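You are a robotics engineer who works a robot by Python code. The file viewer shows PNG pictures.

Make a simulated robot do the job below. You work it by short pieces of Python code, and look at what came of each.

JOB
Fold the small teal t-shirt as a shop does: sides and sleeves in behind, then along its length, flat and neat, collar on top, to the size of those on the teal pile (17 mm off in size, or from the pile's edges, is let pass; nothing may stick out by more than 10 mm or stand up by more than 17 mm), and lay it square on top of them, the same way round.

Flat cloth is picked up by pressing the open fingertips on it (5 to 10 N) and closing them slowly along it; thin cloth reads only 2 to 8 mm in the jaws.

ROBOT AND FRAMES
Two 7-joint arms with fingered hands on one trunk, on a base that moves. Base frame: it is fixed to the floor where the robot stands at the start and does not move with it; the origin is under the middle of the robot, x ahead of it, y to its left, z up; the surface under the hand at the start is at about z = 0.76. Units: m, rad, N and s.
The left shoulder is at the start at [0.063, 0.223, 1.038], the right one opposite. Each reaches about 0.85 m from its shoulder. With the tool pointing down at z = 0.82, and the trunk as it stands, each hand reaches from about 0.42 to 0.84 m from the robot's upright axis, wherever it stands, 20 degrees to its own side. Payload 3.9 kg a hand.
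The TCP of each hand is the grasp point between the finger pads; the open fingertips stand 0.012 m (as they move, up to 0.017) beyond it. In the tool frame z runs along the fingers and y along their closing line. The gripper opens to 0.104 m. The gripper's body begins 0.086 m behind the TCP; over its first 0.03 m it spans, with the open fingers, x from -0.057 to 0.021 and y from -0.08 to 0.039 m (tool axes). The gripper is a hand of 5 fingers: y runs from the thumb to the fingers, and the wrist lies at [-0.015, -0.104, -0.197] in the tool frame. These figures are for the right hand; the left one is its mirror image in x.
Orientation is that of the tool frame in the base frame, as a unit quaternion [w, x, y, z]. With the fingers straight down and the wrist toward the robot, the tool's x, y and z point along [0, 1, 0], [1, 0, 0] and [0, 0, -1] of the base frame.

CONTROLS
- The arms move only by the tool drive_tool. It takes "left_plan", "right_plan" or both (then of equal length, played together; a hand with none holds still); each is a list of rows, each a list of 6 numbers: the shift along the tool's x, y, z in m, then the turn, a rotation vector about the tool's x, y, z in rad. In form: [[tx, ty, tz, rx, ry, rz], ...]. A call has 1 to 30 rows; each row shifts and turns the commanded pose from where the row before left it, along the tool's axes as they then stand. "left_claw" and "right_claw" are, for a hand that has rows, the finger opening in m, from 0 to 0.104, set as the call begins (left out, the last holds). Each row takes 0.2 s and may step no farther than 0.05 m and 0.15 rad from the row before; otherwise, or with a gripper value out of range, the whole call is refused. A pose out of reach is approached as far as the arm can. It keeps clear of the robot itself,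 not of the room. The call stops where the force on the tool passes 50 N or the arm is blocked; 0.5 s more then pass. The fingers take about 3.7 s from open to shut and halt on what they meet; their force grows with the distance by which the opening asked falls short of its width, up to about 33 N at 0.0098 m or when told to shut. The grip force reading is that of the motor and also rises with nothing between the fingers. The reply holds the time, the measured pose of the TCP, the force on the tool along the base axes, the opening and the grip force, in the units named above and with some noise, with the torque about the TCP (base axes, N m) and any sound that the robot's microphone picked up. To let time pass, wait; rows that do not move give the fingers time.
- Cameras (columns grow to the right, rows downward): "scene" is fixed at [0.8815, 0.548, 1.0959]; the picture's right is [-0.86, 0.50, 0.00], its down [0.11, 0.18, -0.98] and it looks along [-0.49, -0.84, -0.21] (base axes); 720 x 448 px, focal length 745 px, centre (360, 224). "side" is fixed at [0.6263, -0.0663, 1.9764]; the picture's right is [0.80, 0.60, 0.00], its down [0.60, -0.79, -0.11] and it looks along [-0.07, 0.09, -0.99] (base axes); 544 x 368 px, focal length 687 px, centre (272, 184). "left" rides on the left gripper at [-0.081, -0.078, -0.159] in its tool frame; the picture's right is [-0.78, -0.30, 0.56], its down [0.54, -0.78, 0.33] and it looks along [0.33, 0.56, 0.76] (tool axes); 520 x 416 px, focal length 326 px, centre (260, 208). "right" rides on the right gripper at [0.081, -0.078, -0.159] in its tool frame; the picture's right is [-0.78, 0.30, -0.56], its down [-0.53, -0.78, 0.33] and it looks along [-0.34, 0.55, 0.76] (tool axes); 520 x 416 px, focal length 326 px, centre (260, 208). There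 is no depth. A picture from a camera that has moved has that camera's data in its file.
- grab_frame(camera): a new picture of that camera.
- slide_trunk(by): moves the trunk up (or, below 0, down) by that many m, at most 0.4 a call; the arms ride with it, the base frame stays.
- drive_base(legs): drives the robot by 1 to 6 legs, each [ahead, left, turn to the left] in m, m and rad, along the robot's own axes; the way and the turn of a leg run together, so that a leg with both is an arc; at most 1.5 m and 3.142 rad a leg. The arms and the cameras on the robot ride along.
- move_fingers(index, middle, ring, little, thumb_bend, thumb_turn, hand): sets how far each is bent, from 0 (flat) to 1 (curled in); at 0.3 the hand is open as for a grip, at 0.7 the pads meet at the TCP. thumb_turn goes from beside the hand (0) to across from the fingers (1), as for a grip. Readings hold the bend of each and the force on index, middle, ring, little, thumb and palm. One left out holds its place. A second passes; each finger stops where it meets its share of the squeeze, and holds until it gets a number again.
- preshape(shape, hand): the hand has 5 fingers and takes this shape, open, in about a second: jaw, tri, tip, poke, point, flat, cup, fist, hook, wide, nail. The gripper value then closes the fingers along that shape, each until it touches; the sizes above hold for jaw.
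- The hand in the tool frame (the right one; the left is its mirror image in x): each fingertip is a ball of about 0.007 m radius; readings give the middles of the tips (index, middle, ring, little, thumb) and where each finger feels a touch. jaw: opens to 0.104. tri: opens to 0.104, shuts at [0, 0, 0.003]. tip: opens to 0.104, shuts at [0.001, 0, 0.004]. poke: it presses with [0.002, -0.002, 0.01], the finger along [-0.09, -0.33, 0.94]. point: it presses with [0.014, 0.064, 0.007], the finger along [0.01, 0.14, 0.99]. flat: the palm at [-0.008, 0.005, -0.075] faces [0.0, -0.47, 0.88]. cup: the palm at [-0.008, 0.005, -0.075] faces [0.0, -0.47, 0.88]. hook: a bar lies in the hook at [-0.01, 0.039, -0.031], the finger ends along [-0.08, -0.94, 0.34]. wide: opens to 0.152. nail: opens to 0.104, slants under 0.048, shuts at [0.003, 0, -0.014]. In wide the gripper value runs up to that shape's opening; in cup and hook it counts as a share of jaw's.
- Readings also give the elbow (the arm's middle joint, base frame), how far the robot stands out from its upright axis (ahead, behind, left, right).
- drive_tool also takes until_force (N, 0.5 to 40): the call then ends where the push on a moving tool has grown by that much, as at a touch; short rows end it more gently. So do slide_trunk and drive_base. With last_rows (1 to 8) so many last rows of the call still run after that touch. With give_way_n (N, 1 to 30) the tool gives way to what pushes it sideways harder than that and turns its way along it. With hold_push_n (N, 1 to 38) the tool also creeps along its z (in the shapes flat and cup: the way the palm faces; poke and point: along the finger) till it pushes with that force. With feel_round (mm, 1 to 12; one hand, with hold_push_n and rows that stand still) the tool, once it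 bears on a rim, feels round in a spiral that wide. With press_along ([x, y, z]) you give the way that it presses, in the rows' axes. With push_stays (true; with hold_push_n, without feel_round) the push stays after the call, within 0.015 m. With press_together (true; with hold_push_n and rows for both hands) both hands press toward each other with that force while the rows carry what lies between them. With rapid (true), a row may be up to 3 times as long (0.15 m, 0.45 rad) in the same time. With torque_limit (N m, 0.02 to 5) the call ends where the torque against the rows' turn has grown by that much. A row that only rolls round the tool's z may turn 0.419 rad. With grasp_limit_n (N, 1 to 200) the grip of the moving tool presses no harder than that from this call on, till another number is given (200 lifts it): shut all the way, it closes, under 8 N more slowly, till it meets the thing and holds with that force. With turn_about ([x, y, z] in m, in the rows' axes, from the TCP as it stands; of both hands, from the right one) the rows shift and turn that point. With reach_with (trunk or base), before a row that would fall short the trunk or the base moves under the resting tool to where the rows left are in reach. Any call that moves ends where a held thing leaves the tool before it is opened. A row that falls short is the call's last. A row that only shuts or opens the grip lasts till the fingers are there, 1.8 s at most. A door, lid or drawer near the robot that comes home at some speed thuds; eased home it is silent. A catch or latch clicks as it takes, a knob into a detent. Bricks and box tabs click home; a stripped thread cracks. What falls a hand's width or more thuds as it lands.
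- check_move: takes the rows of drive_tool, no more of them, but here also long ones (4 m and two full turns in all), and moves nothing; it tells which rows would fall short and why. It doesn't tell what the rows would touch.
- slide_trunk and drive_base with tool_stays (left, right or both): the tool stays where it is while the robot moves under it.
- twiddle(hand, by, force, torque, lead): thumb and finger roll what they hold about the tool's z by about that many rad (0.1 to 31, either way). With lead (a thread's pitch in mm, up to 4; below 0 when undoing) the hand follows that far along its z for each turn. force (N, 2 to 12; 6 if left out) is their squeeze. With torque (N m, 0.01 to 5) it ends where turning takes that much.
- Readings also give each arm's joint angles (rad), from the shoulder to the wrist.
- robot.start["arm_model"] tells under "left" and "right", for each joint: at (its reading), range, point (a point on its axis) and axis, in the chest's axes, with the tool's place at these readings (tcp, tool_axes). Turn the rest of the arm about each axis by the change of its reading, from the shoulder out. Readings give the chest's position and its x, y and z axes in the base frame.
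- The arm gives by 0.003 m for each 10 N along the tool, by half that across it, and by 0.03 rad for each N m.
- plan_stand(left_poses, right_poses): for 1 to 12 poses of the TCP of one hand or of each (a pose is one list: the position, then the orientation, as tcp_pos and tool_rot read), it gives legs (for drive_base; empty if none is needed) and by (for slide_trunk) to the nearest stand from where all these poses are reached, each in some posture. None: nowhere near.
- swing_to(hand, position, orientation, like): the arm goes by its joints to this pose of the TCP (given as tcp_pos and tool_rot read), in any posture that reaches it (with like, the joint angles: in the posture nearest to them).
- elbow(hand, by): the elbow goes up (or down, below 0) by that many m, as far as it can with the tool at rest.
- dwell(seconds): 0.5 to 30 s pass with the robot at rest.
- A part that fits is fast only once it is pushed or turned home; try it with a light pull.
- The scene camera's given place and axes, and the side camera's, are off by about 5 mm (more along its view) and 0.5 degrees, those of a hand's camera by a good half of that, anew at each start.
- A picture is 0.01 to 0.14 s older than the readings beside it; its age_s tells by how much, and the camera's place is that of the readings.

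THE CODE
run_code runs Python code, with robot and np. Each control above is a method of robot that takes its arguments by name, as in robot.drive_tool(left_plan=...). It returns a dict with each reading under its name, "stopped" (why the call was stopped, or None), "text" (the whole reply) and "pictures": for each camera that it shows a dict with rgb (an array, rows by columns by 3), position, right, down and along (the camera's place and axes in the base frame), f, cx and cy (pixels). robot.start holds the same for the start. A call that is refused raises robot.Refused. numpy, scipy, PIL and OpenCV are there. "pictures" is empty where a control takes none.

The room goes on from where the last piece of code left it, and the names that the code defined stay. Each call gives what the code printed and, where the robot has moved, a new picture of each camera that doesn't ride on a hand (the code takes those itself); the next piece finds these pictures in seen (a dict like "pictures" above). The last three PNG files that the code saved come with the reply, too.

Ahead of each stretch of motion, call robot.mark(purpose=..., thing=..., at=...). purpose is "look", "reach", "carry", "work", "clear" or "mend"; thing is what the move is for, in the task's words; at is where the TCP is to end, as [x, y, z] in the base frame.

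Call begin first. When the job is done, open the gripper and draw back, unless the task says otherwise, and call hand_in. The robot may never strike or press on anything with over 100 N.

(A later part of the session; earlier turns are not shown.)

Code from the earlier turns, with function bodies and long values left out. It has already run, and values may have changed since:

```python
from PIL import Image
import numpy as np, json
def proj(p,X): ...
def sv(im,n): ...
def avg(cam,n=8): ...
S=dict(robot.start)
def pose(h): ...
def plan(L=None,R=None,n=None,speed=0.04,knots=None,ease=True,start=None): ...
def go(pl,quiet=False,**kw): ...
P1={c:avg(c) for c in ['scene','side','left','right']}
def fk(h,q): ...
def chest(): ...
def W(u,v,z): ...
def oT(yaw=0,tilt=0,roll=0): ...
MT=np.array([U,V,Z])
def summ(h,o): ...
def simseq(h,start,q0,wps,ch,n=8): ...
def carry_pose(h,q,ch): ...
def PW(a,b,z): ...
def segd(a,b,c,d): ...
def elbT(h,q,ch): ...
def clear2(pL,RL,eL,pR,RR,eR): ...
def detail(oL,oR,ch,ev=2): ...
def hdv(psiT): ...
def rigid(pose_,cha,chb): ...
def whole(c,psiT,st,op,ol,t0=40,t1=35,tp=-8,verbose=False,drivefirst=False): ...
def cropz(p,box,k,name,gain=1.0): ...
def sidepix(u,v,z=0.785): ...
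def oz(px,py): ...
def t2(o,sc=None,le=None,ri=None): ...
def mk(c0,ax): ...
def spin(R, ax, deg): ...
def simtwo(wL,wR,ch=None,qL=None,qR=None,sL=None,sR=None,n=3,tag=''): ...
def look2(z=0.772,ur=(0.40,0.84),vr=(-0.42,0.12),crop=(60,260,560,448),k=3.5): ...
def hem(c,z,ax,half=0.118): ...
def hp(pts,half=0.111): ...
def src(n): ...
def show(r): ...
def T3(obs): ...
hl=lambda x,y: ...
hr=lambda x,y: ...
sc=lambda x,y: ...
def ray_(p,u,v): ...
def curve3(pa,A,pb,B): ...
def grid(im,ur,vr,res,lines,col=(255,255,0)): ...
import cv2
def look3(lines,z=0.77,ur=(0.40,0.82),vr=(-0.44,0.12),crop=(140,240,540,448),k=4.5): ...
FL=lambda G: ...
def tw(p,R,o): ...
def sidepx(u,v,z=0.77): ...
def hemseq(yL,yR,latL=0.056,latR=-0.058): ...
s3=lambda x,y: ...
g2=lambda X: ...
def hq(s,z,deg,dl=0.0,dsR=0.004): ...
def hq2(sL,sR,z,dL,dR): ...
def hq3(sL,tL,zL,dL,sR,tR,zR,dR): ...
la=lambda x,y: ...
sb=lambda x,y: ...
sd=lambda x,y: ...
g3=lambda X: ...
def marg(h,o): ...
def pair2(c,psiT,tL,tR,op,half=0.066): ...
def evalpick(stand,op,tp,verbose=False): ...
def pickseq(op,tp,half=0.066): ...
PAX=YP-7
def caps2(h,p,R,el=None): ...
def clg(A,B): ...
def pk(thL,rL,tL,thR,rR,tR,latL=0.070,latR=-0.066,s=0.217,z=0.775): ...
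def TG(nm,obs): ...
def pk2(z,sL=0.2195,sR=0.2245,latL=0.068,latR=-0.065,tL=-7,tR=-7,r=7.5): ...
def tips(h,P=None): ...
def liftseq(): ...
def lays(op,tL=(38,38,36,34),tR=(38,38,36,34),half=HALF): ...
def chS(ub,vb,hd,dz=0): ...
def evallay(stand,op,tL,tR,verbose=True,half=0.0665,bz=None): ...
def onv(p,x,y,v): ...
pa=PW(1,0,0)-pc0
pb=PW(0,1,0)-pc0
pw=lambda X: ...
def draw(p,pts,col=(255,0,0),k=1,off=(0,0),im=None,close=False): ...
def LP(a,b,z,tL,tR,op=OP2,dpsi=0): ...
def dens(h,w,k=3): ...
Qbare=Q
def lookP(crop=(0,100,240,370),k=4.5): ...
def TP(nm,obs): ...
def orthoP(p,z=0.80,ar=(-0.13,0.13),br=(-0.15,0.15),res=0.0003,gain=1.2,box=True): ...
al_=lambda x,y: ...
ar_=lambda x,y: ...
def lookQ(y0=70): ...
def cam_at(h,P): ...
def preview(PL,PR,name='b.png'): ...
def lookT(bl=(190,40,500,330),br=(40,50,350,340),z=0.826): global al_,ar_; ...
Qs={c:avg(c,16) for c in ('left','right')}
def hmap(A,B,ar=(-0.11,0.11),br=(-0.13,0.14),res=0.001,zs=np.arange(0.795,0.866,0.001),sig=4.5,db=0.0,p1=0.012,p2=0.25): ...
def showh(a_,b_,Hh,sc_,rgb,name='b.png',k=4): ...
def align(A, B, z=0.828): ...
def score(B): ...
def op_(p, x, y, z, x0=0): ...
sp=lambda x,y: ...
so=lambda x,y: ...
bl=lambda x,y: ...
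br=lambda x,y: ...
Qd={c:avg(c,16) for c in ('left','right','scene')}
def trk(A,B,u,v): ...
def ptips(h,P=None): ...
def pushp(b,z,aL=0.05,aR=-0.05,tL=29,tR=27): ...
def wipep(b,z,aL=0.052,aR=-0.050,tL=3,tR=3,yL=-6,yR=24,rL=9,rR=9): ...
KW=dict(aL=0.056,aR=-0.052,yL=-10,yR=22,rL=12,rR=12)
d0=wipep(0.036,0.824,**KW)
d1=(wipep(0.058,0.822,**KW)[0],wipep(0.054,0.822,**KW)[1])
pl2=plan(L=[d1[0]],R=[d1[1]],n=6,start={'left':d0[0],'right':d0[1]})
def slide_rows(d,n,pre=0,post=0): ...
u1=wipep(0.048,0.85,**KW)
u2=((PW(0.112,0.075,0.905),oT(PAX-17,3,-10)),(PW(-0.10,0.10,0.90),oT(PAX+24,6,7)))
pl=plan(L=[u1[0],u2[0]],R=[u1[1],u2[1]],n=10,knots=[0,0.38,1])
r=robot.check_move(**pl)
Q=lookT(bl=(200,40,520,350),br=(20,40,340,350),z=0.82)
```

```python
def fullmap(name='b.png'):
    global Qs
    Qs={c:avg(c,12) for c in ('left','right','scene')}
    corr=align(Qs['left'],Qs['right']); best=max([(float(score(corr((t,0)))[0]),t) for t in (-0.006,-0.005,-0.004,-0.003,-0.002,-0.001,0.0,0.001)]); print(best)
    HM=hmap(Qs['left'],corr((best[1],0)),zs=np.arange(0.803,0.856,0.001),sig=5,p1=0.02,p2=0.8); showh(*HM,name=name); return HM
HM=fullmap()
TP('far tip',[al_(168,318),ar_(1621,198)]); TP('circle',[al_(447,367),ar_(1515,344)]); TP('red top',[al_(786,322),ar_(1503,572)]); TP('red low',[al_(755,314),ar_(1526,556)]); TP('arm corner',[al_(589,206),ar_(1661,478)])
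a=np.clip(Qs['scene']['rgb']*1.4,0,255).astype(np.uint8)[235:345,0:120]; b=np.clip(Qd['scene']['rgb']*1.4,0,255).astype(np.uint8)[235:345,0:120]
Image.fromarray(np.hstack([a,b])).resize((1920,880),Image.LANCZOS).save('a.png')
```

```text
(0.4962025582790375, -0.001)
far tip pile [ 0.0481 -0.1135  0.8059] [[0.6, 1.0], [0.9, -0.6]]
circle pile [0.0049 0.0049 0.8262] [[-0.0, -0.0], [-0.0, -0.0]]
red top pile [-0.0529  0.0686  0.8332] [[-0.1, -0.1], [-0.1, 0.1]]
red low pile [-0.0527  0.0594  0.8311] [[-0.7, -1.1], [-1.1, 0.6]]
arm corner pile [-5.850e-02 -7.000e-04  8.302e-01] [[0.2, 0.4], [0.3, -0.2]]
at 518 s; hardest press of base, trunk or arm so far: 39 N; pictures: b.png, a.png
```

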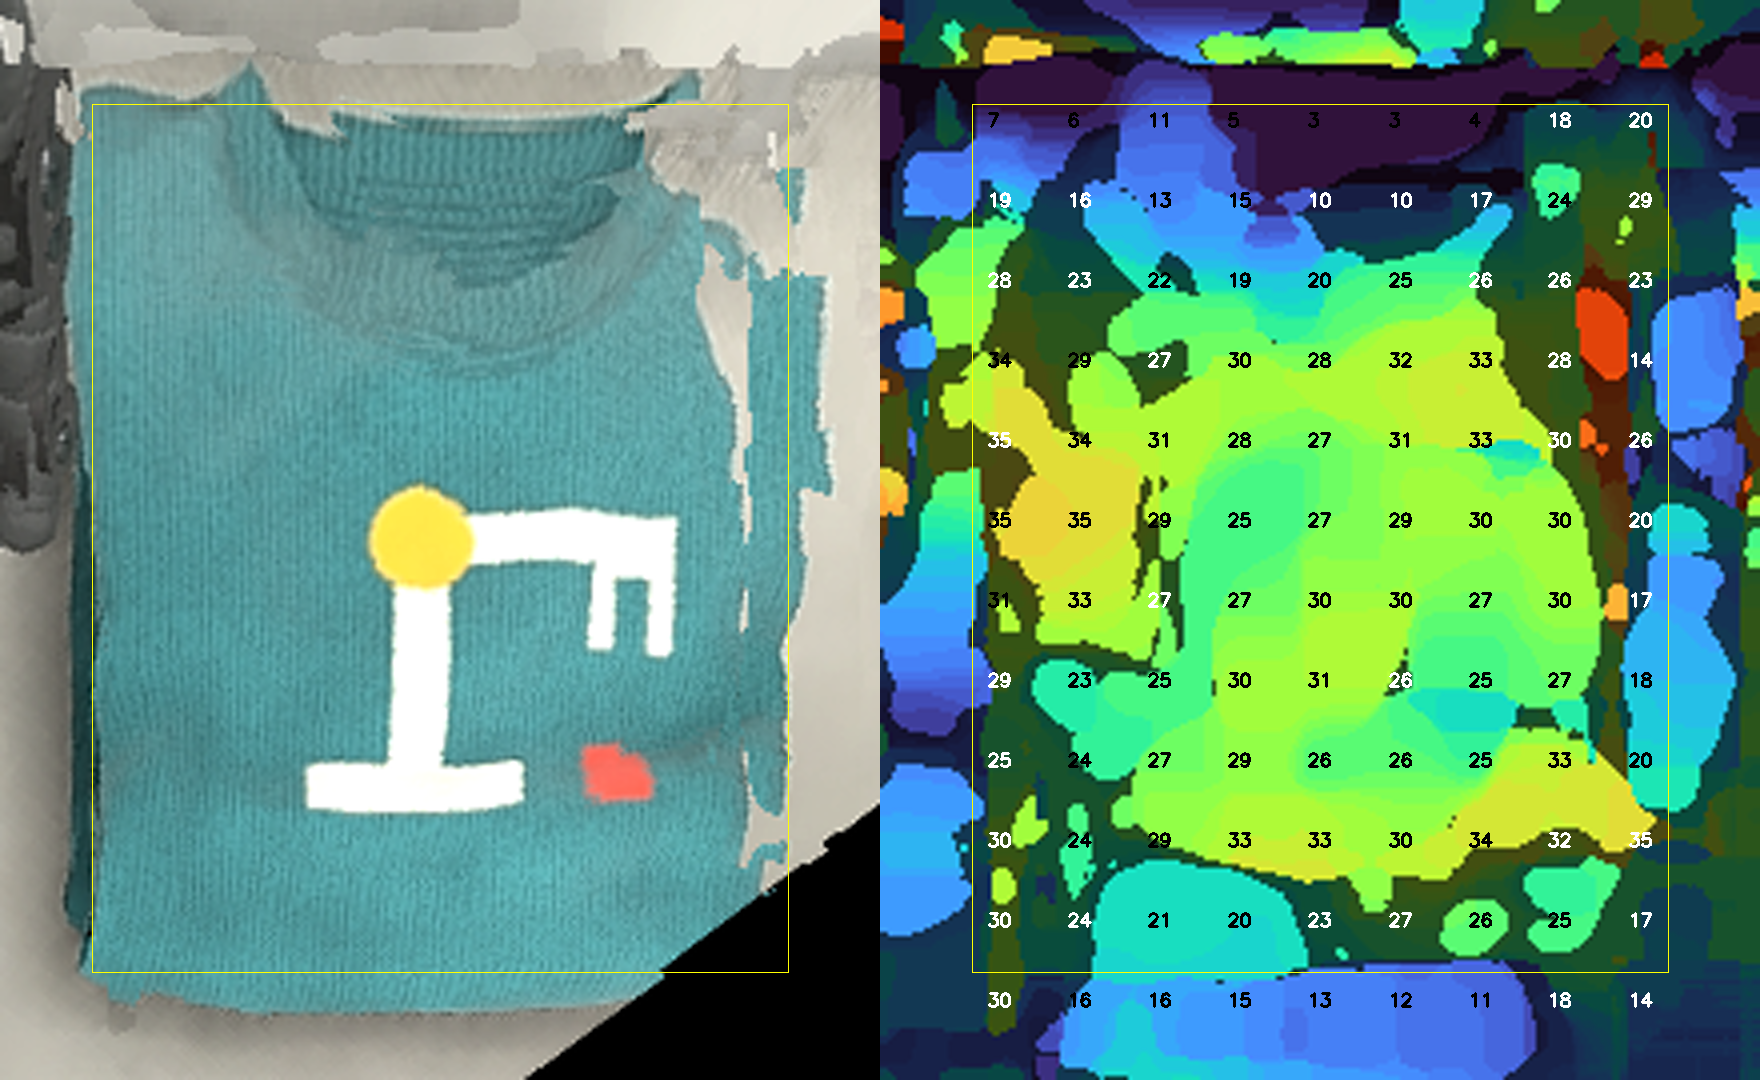

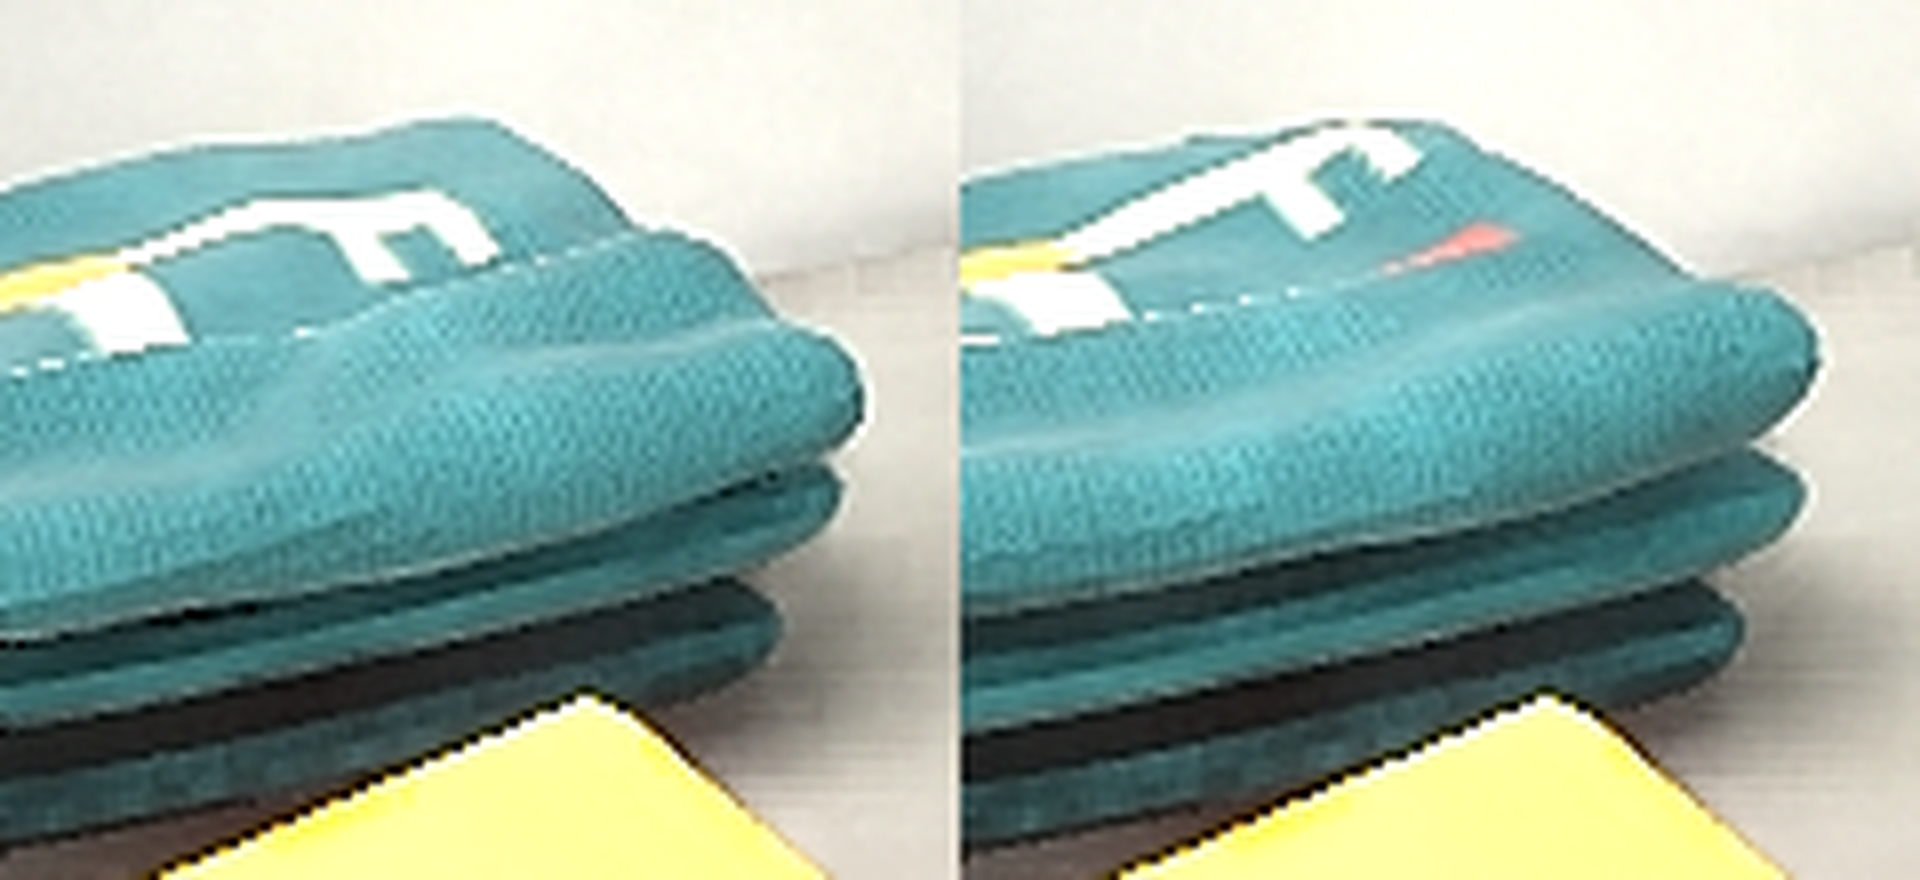

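```python
def edge_y(im,x,y0,y1,sign):
    g=im[y0:y1,x-2:x+3].astype(float).mean((1,2)); d=np.diff(g)*sign; k=int(d[1:-1].argmax())+1; den=d[k-1]-2*d[k]+d[k+1]; return y0+k+0.5+0.5*(d[k-1]-d[k+1])/den
def edge_x(im,y,x0,x1,sign):
    g=im[y-1:y+2,x0:x1].astype(float).mean((0,2)); d=np.diff(g)*sign; k=int(d[1:-1].argmax())+1; den=d[k-1]-2*d[k]+d[k+1]; return x0+k+0.5+0.5*(d[k-1]-d[k+1])/den
for nm,im in (('P1',P1['scene']['rgb']),('bare',Qbare['scene']['rgb']),('laid',Qd['scene']['rgb']),('now',Qs['scene']['rgb'])):
    print(nm,np.round([edge_x(im,297,98,112,1),edge_x(im,314,90,104,1),edge_y(im,20,319,327,-1),edge_y(im,50,312,320,-1),edge_y(im,20,334,343,1),edge_y(im,72,316,328,1)],2))
X=PW(-0.08,0.108,0.79); print('px per mm: b',(proj(Qs['scene'],X+0.001*pb)-proj(Qs['scene'],X)),'a',(proj(Qs['scene'],X+0.001*pa)-proj(Qs['scene'],X)))
```

```text
P1 [105.11  97.52 322.55 316.47 337.74 322.17]
bare [105.26  97.57 322.56 316.45 337.72 322.17]
laid [105.15  97.54 322.51 316.46 337.71 322.16]
now [104.52  96.99 322.34 315.82 337.54 322.13]
px per mm: b [0.31591996 0.18142457] a [-0.74529179  0.16000539]
at 518 s; hardest press of base, trunk or arm so far: 39 N; pictures: none, as the robot has not moved
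```

```python
def caps3(h,q,ch):
    p,R=carry_pose(h,q,ch); pts=ch[0]+fk(h,q)[2]@ch[1].T
    return caps2(h,p,R)+[(pts[5],pts[3],0.05),(pts[3],pts[3],0.075),(pts[3],pts[1],0.055)]
NM3=['fing','hand','cam','stalk','wrist','fore','elbow','upper']
def sim3(wL,wR,n=4,tag='',st=None):
    ch=chest(); st=st or {}
    oL,pL,qL=simseq('left',st.get('sL') or pose('left'),st.get('qL',np.array(S['left_joint angles'])),wL,ch,n); oR,pR,qR=simseq('right',st.get('sR') or pose('right'),st.get('qR',np.array(S['right_joint angles'])),wR,ch,n)
    cs=[min((segd(a,b,c,d)-r1-r2,NM3[i],NM3[j]) for i,(a,b,r1) in enumerate(caps3('left',x[0],ch)) for j,(c,d,r2) in enumerate(caps3('right',y[0],ch))) for x,y in zip(oL,oR)]
    k=int(np.argmin([c[0] for c in cs])); print(tag,'cl %.3f %s %s'%cs[k],'at',k,'\n    ',summ('left',oL),np.round(qL,1),np.round(MT@oL[-1][2][3],2),'\n    ',summ('right',oR),np.round(qR,1),np.round(MT@oR[-1][2][3],2))
    return dict(qL=qL,qR=qR,sL=pL,sR=pR)
ch=chest(); print('shoulders',[np.round(MT@(ch[0]+fk(h,np.array(S[h+'_joint angles']))[2]@ch[1].T)[1],3) for h in ('left','right')])
wL=[(PW(0.09,0.04,0.89),oT(-65,2)),(PW(0.035,-0.015,0.875),oT(-22,0))]
for nm,wR in [('low',[(W(0.55,-0.54,0.86),oT(-58,15,5)),(W(0.49,-0.58,0.82),oT(-52,25,5))]),
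              ('low2',[(W(0.54,-0.53,0.86),oT(-55,12,8)),(W(0.47,-0.55,0.82),oT(-45,12,15))]),
              ('high',[(W(0.60,-0.55,1.08),oT(-58,35,8)),(W(0.58,-0.58,1.25),oT(-55,55,10))])]:
    sim3(wL,wR,tag=nm)
    r=robot.check_move(left_plan=dens('left',wL,6),right_plan=dens('right',wR,6)); print('    ',r['text'].split('left fingertips')[0][:400])
preview(wL[-1],pose('right'))
```

```text
shoulders [array([ 0.365, -0.118,  1.042]), array([ 0.088, -0.468,  1.043])]
low cl 0.105 fore cam at 0 
     l err 0.000 minmargin j6 0.51 q4min 0.76 elb zmin 1.004 (u 0.69) v[-0.27,-0.18] [ 1.7  0.3 -1.3  1.2  0.8 -1.5  1.1] [ 0.66 -0.27  1.02] 
     r err 0.000 minmargin j6 0.09 q4min 1.80 elb zmin 1.056 (u 0.28) v[-0.73,-0.68] [ 1.8  0.3 -2.   2.3  0.5 -1.9  2.3] [ 0.28 -0.73  1.06]
     every row is in reach

low2 cl 0.108 elbow cam at 0 
     l err 0.000 minmargin j6 0.51 q4min 0.76 elb zmin 1.004 (u 0.69) v[-0.27,-0.18] [ 1.7  0.3 -1.3  1.2  0.8 -1.5  1.1] [ 0.66 -0.27  1.02] 
     r err 0.000 minmargin j4 0.04 q4min 1.82 elb zmin 1.038 (u 0.21) v[-0.77,-0.68] [ 1.8  0.6 -1.9  2.5  0.5 -1.6  2.2] [ 0.21 -0.77  1.04]
     every row is in reach

high cl 0.074 cam fing at 3 
     l err 0.000 minmargin j6 0.51 q4min 0.76 elb zmin 1.004 (u 0.69) v[-0.27,-0.18] [ 1.7  0.3 -1.3  1.2  0.8 -1.5  1.1] [ 0.66 -0.27  1.02] 
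     r err 0.000 minmargin j6 0.07 q4min 1.76 elb zmin 1.110 (u 0.34) v[-0.67,-0.67] [ 2.5  0.3 -1.5  1.9  0.7 -1.8  1.6] [ 0.23 -0.67  1.26]
     every row is in reach

left cam [-0.07  -0.053  1.033]
right cam [-0.083  0.21   1.058]
at 518 s; hardest press of base, trunk or arm so far: 39 N; pictures: scene, side, b.png
```

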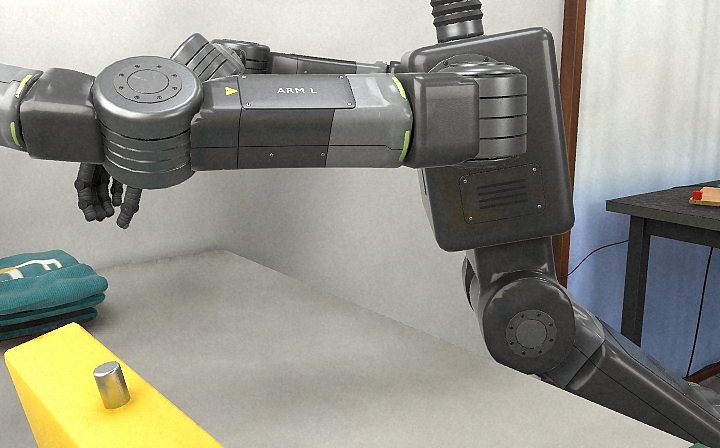

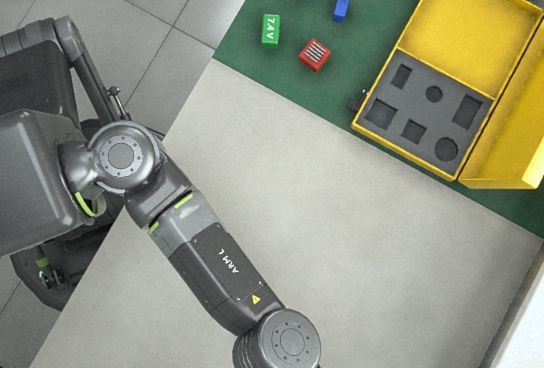

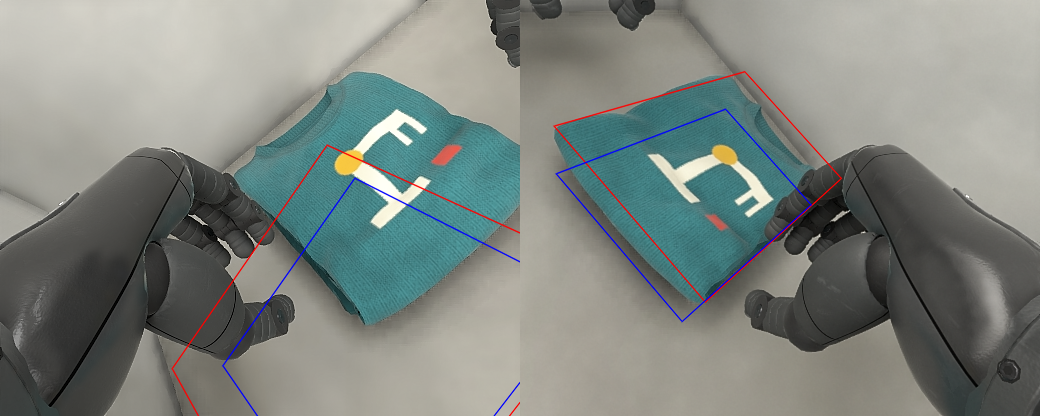

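```python
ims=[]
for P_ in [(PW(0.035,-0.03,0.89),oT(-45,0)),(PW(0.02,-0.04,0.90),oT(-50,-3)),(PW(0.01,-0.03,0.90),oT(-35,-5))]:
    c=cam_at('left',P_); im=Q['left']['rgb'].copy()//2
    draw(c,[PW(a,b,0.815) for a,b in [(-0.087,0.113),(0.087,0.113),(0.087,-0.109),(-0.087,-0.109)]],col=(255,0,0),im=im,close=True)
    for a,b in [(0.048,-0.11),(-0.056,-0.10)]: cv2.circle(im,tuple(int(x) for x in proj(c,PW(a,b,0.81))),4,(255,255,0),-1)
    ims.append(im); print('cam',np.round(pw(c['position']),3))
    wL=[(PW(0.08,0.03,0.90),oT(-75,1)),P_]; wR=[(W(0.59,-0.50,0.89),oT(-62,6,7)),(W(0.555,-0.485,0.875),oT(-62,6,7))]
    sim3(wL,wR)
sv(np.hstack(ims),'b.png')
```

```text
cam [-0.077 -0.024  1.048]
 cl 0.038 fore cam at 7 
     l err 0.000 minmargin j6 0.58 q4min 0.71 elb zmin 1.010 (u 0.68) v[-0.25,-0.19] [ 1.7  0.3 -1.3  1.2  1.  -1.3  0.7] [ 0.66 -0.25  1.02] 
     r err 0.000 minmargin j6 0.06 q4min 1.73 elb zmin 1.066 (u 0.34) v[-0.67,-0.67] [ 1.8  0.1 -1.6  2.   1.  -1.9  2.2] [ 0.34 -0.67  1.07]
cam [-0.086 -0.031  1.062]
 cl 0.031 fore cam at 7 
     l err 0.000 minmargin j6 0.58 q4min 0.71 elb zmin 1.010 (u 0.68) v[-0.27,-0.19] [ 1.7  0.2 -1.3  1.1  1.  -1.3  0.6] [ 0.66 -0.27  1.03] 
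     r err 0.000 minmargin j6 0.06 q4min 1.73 elb zmin 1.066 (u 0.34) v[-0.67,-0.67] [ 1.8  0.1 -1.6  2.   1.  -1.9  2.2] [ 0.34 -0.67  1.07]
cam [-0.09  -0.052  1.064]
 cl 0.022 fore cam at 7 
     l err 0.000 minmargin j6 0.55 q4min 0.71 elb zmin 1.010 (u 0.68) v[-0.28,-0.19] [ 1.7  0.2 -1.3  1.1  1.  -1.5  0.9] [ 0.65 -0.28  1.04] 
     r err 0.000 minmargin j6 0.06 q4min 1.73 elb zmin 1.066 (u 0.34) v[-0.67,-0.67] [ 1.8  0.1 -1.6  2.   1.  -1.9  2.2] [ 0.34 -0.67  1.07]
at 518 s; hardest press of base, trunk or arm so far: 39 N; pictures: b.png
```

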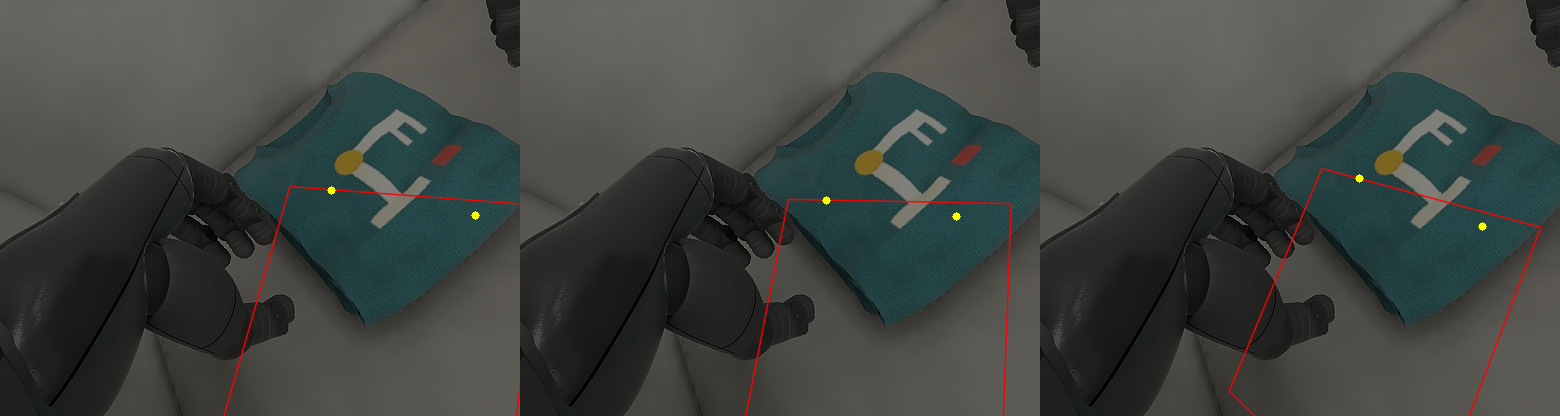

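```python
import inspect
print(KW)
print(pose('left'),pose('right'))
```

```text
{'aL': 0.056, 'aR': -0.052, 'yL': -10, 'yR': 22, 'rL': 12, 'rR': 12}
(array([ 0.8946, -0.4165,  0.9034]), Rotation.from_matrix(array([[ 0.97960456, -0.10161345, -0.17334823],
                            [-0.10917605, -0.9934187 , -0.03463927],
                            [-0.16868756,  0.05285826, -0.98425124]]))) (array([ 0.6831, -0.4327,  0.899 ]), Rotation.from_matrix(array([[ 0.80160616,  0.57621576,  0.15938304],
                            [ 0.58461034, -0.81128191, -0.00723932],
                            [ 0.12513316,  0.09898006, -0.98719028]])))
at 518 s; hardest press of base, trunk or arm so far: 39 N; pictures: none, as the robot has not moved
```

```python
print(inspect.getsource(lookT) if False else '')
Q=lookT()
print(type(Q), Q.keys() if hasattr(Q,'keys') else len(Q))
```

```text
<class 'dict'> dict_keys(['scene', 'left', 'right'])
at 518 s; hardest press of base, trunk or arm so far: 39 N; pictures: c.png, a.png, b.png
```

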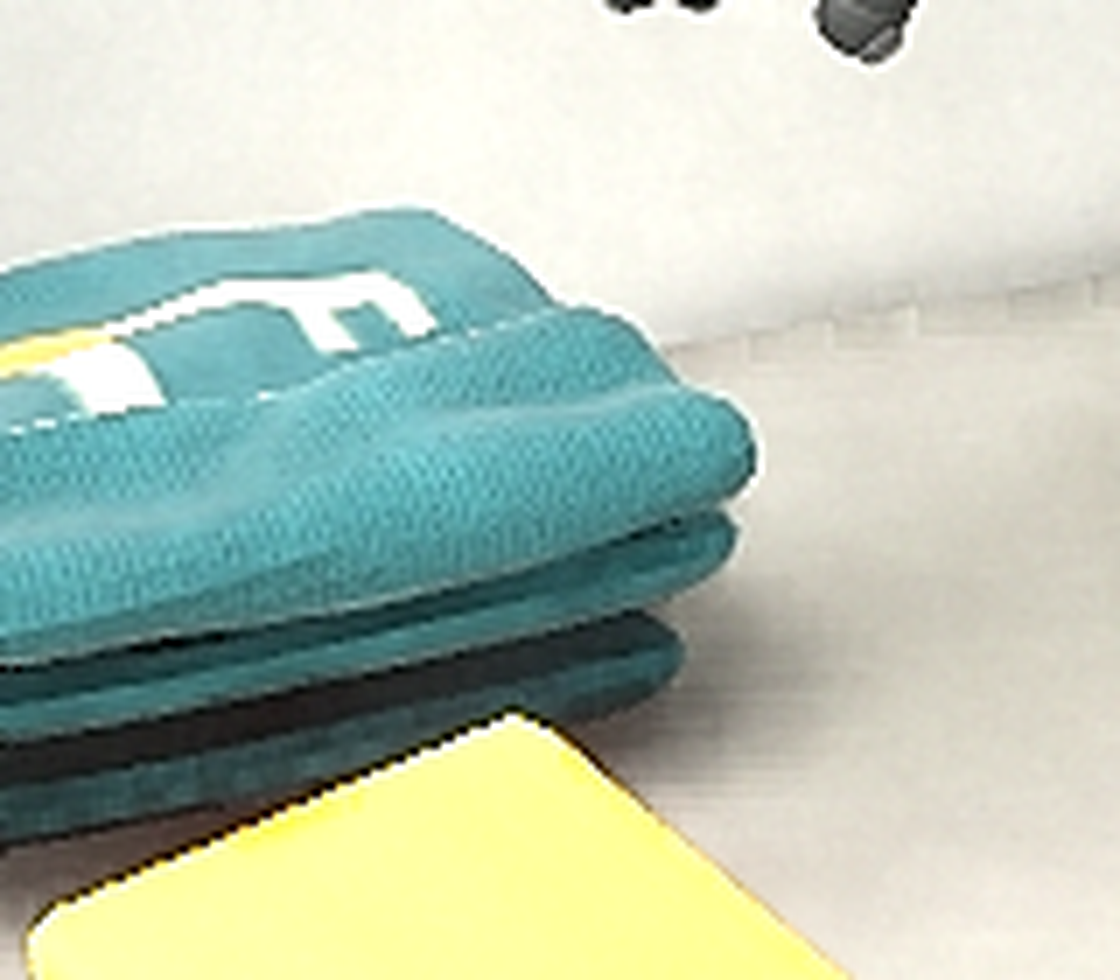

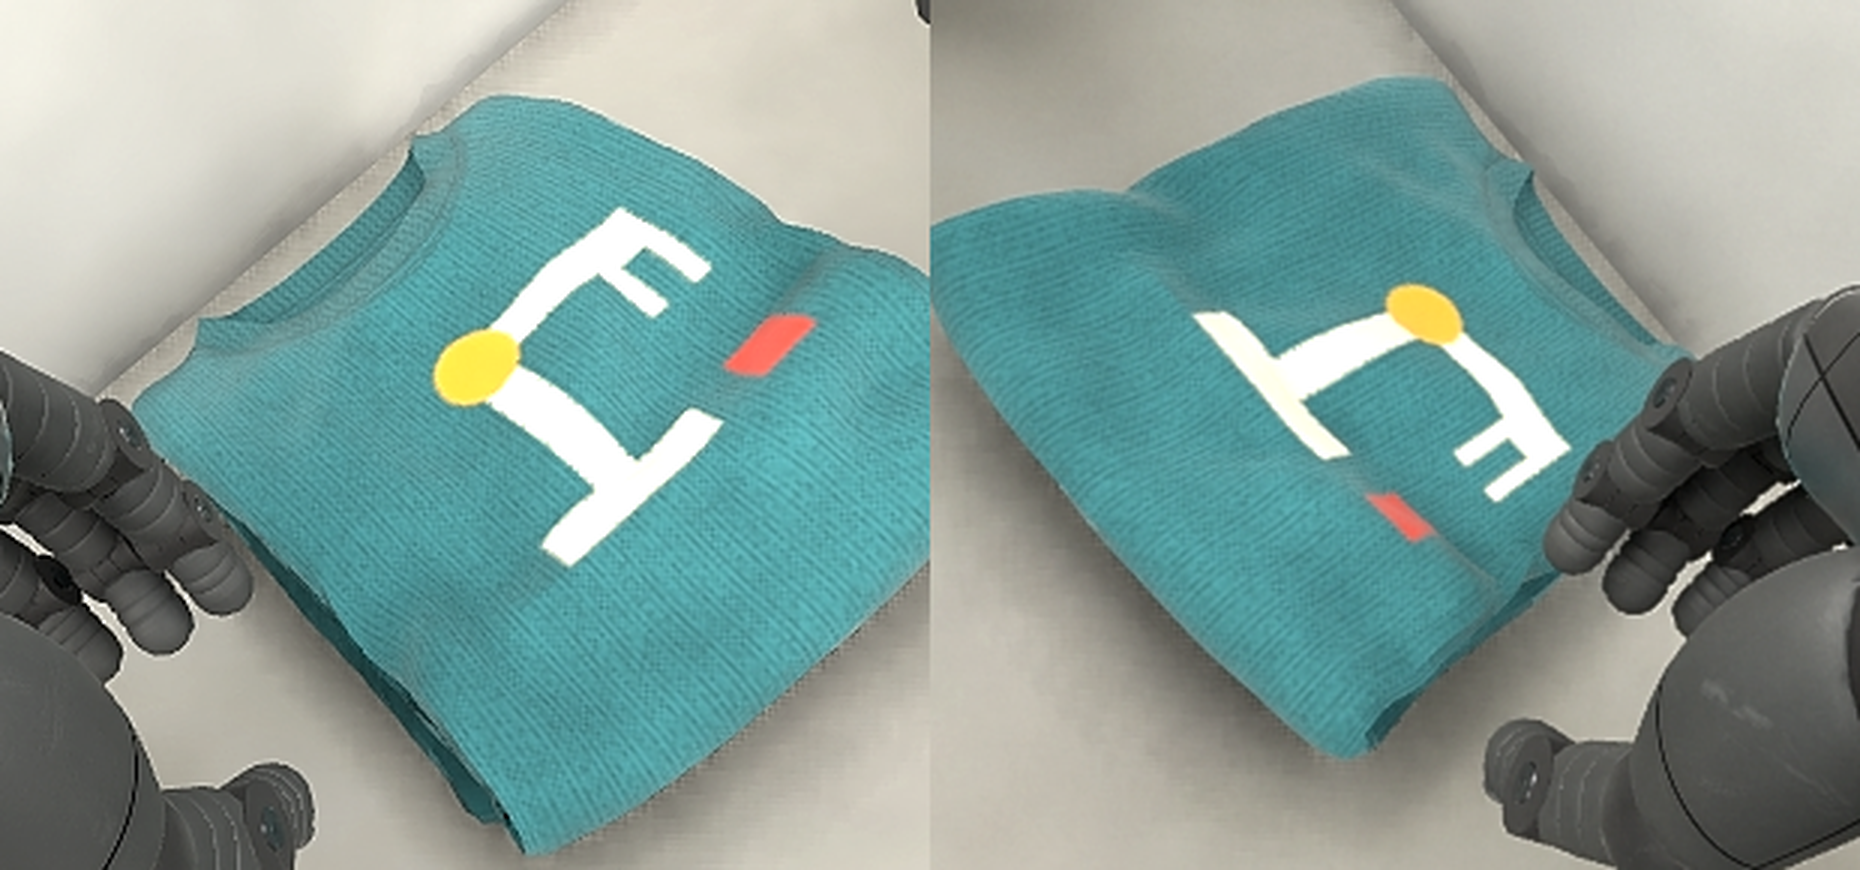

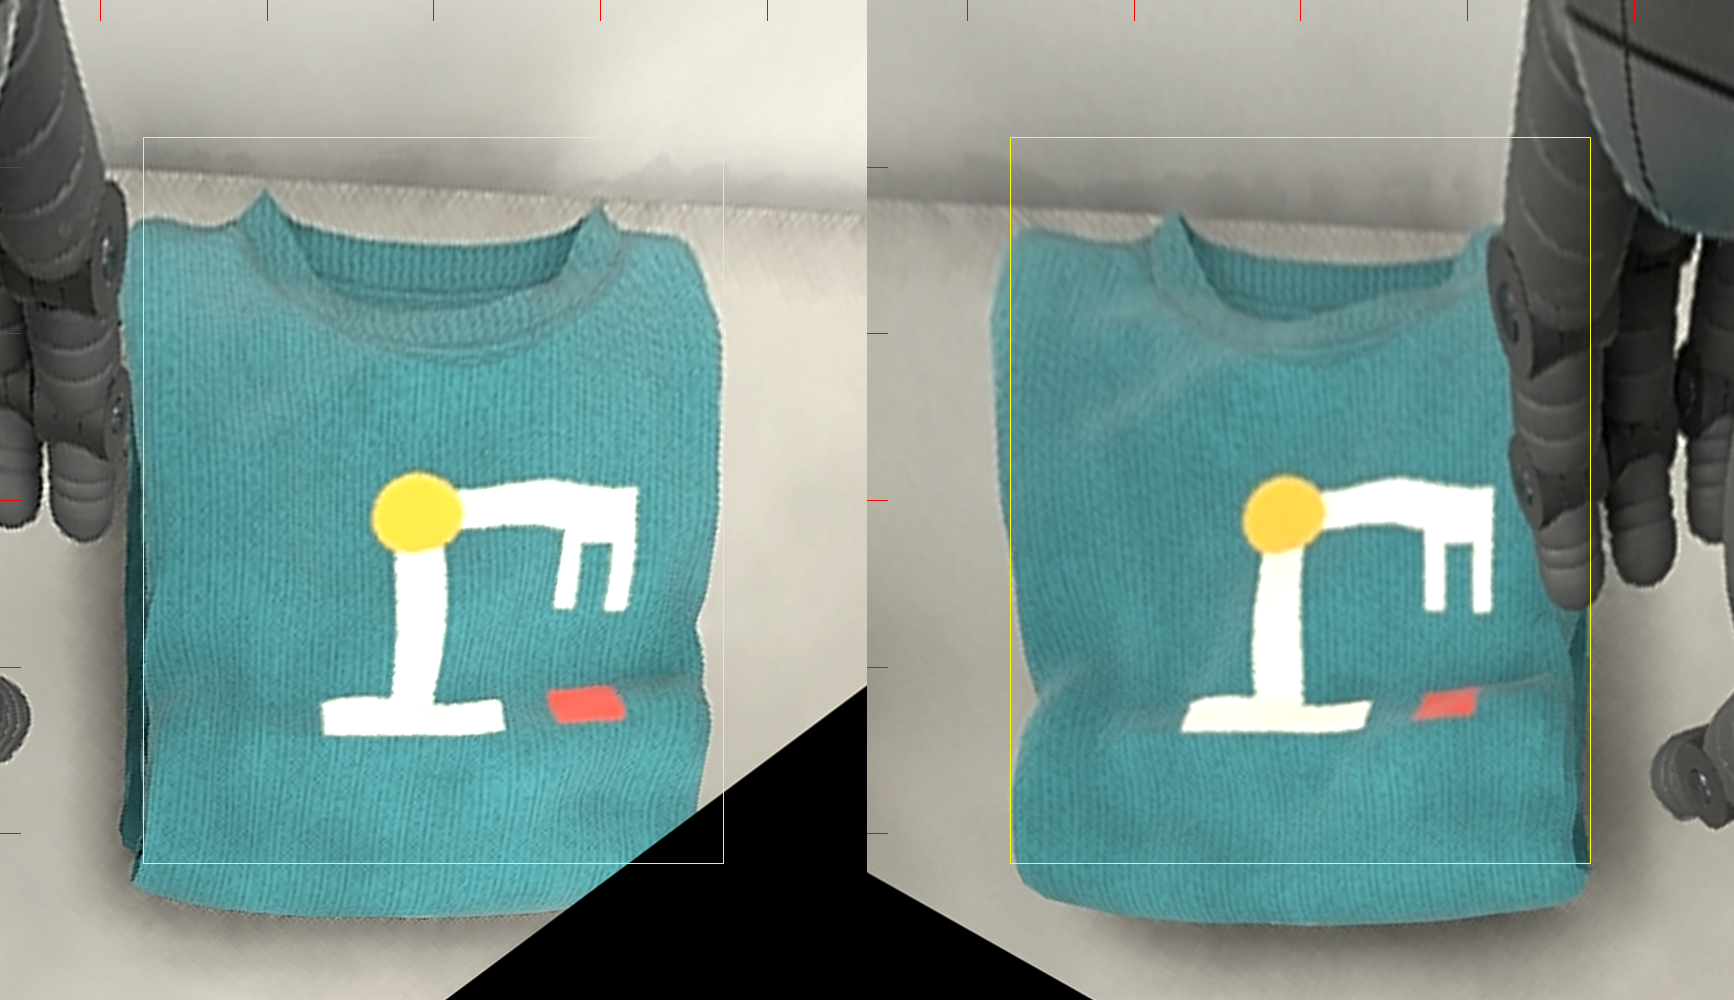

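```python
wL=[(PW(0.08,0.03,0.90),oT(-75,1)),(PW(0.02,-0.04,0.90),oT(-50,-3))]
wR=[(W(0.59,-0.50,0.89),oT(-62,6,7)),(W(0.555,-0.485,0.875),oT(-62,6,7))]
r=sim3(wL,wR)
```

```text
cl 0.031 fore cam at 7 
     l err 0.000 minmargin j6 0.58 q4min 0.71 elb zmin 1.010 (u 0.68) v[-0.27,-0.19] [ 1.7  0.2 -1.3  1.1  1.  -1.3  0.6] [ 0.66 -0.27  1.03] 
     r err 0.000 minmargin j6 0.06 q4min 1.73 elb zmin 1.066 (u 0.34) v[-0.67,-0.67] [ 1.8  0.1 -1.6  2.   1.  -1.9  2.2] [ 0.34 -0.67  1.07]
at 518 s; hardest press of base, trunk or arm so far: 39 N; pictures: none, as the robot has not moved
```

```python
pl=plan(L=wL,R=wR,speed=0.02)
print({k:len(v) for k,v in pl.items()})
print(robot.check_move(**pl)['text'][:600])
```

```text
{'left_plan': 13, 'right_plan': 13}
every row is in reach
left fingertips at the last pose, as now bent (base frame): [[0.841, -0.566, 0.895], [0.853, -0.554, 0.895], [0.864, -0.542, 0.899], [0.876, -0.532, 0.91], [0.811, -0.53, 0.898]]
right fingertips at the last pose, as now bent (base frame): [[0.629, -0.429, 0.874], [0.615, -0.439, 0.872], [0.601, -0.448, 0.874], [0.588, -0.459, 0.885], [0.597, -0.394, 0.87]]
at 518 s; hardest press of base, trunk or arm so far: 39 N; pictures: scene, side
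```

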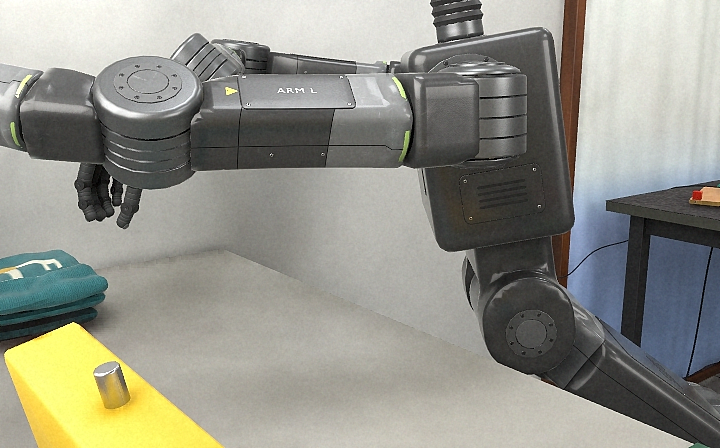

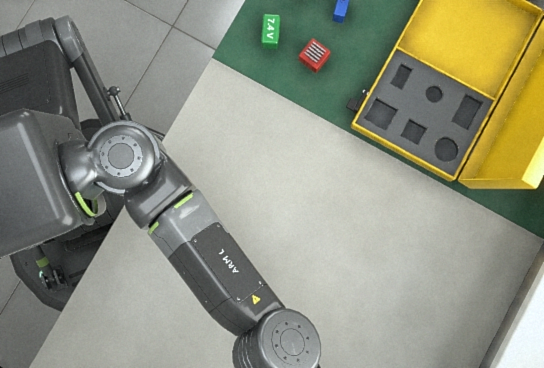

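```python
robot.mark(purpose='reach',thing='small teal t-shirt',at=[float(x) for x in wL[-1][0]])
r=go(pl)
Q2={k:avg(k) for k in ['left','right','scene']}
from PIL import Image
def big(p,k=2,gain=1.0):
    im=np.clip(p['rgb'].astype(float)*gain,0,255).astype(np.uint8)
    return Image.fromarray(im).resize((im.shape[1]*k,im.shape[0]*k),Image.LANCZOS)
big(Q2['left'],3).save('a.png'); big(Q2['right'],3).save('b.png')
```

```text
t 521.4 stopped None
L T[ 0.7558 -0.6428  0.8994] F[ 0.3  0.6 -0.1] gap 0.0304 grip 0.0 elbowT [ 0.65 -0.27  1.03]
R T[ 0.5542 -0.4855  0.8748] F[ 0.6 -0.1  0.9] gap 0.0322 grip 0.0 elbowT [ 0.34 -0.66  1.12]
at 521 s; hardest press of base, trunk or arm so far: 39 N; pictures: scene, side, a.png, b.png
```

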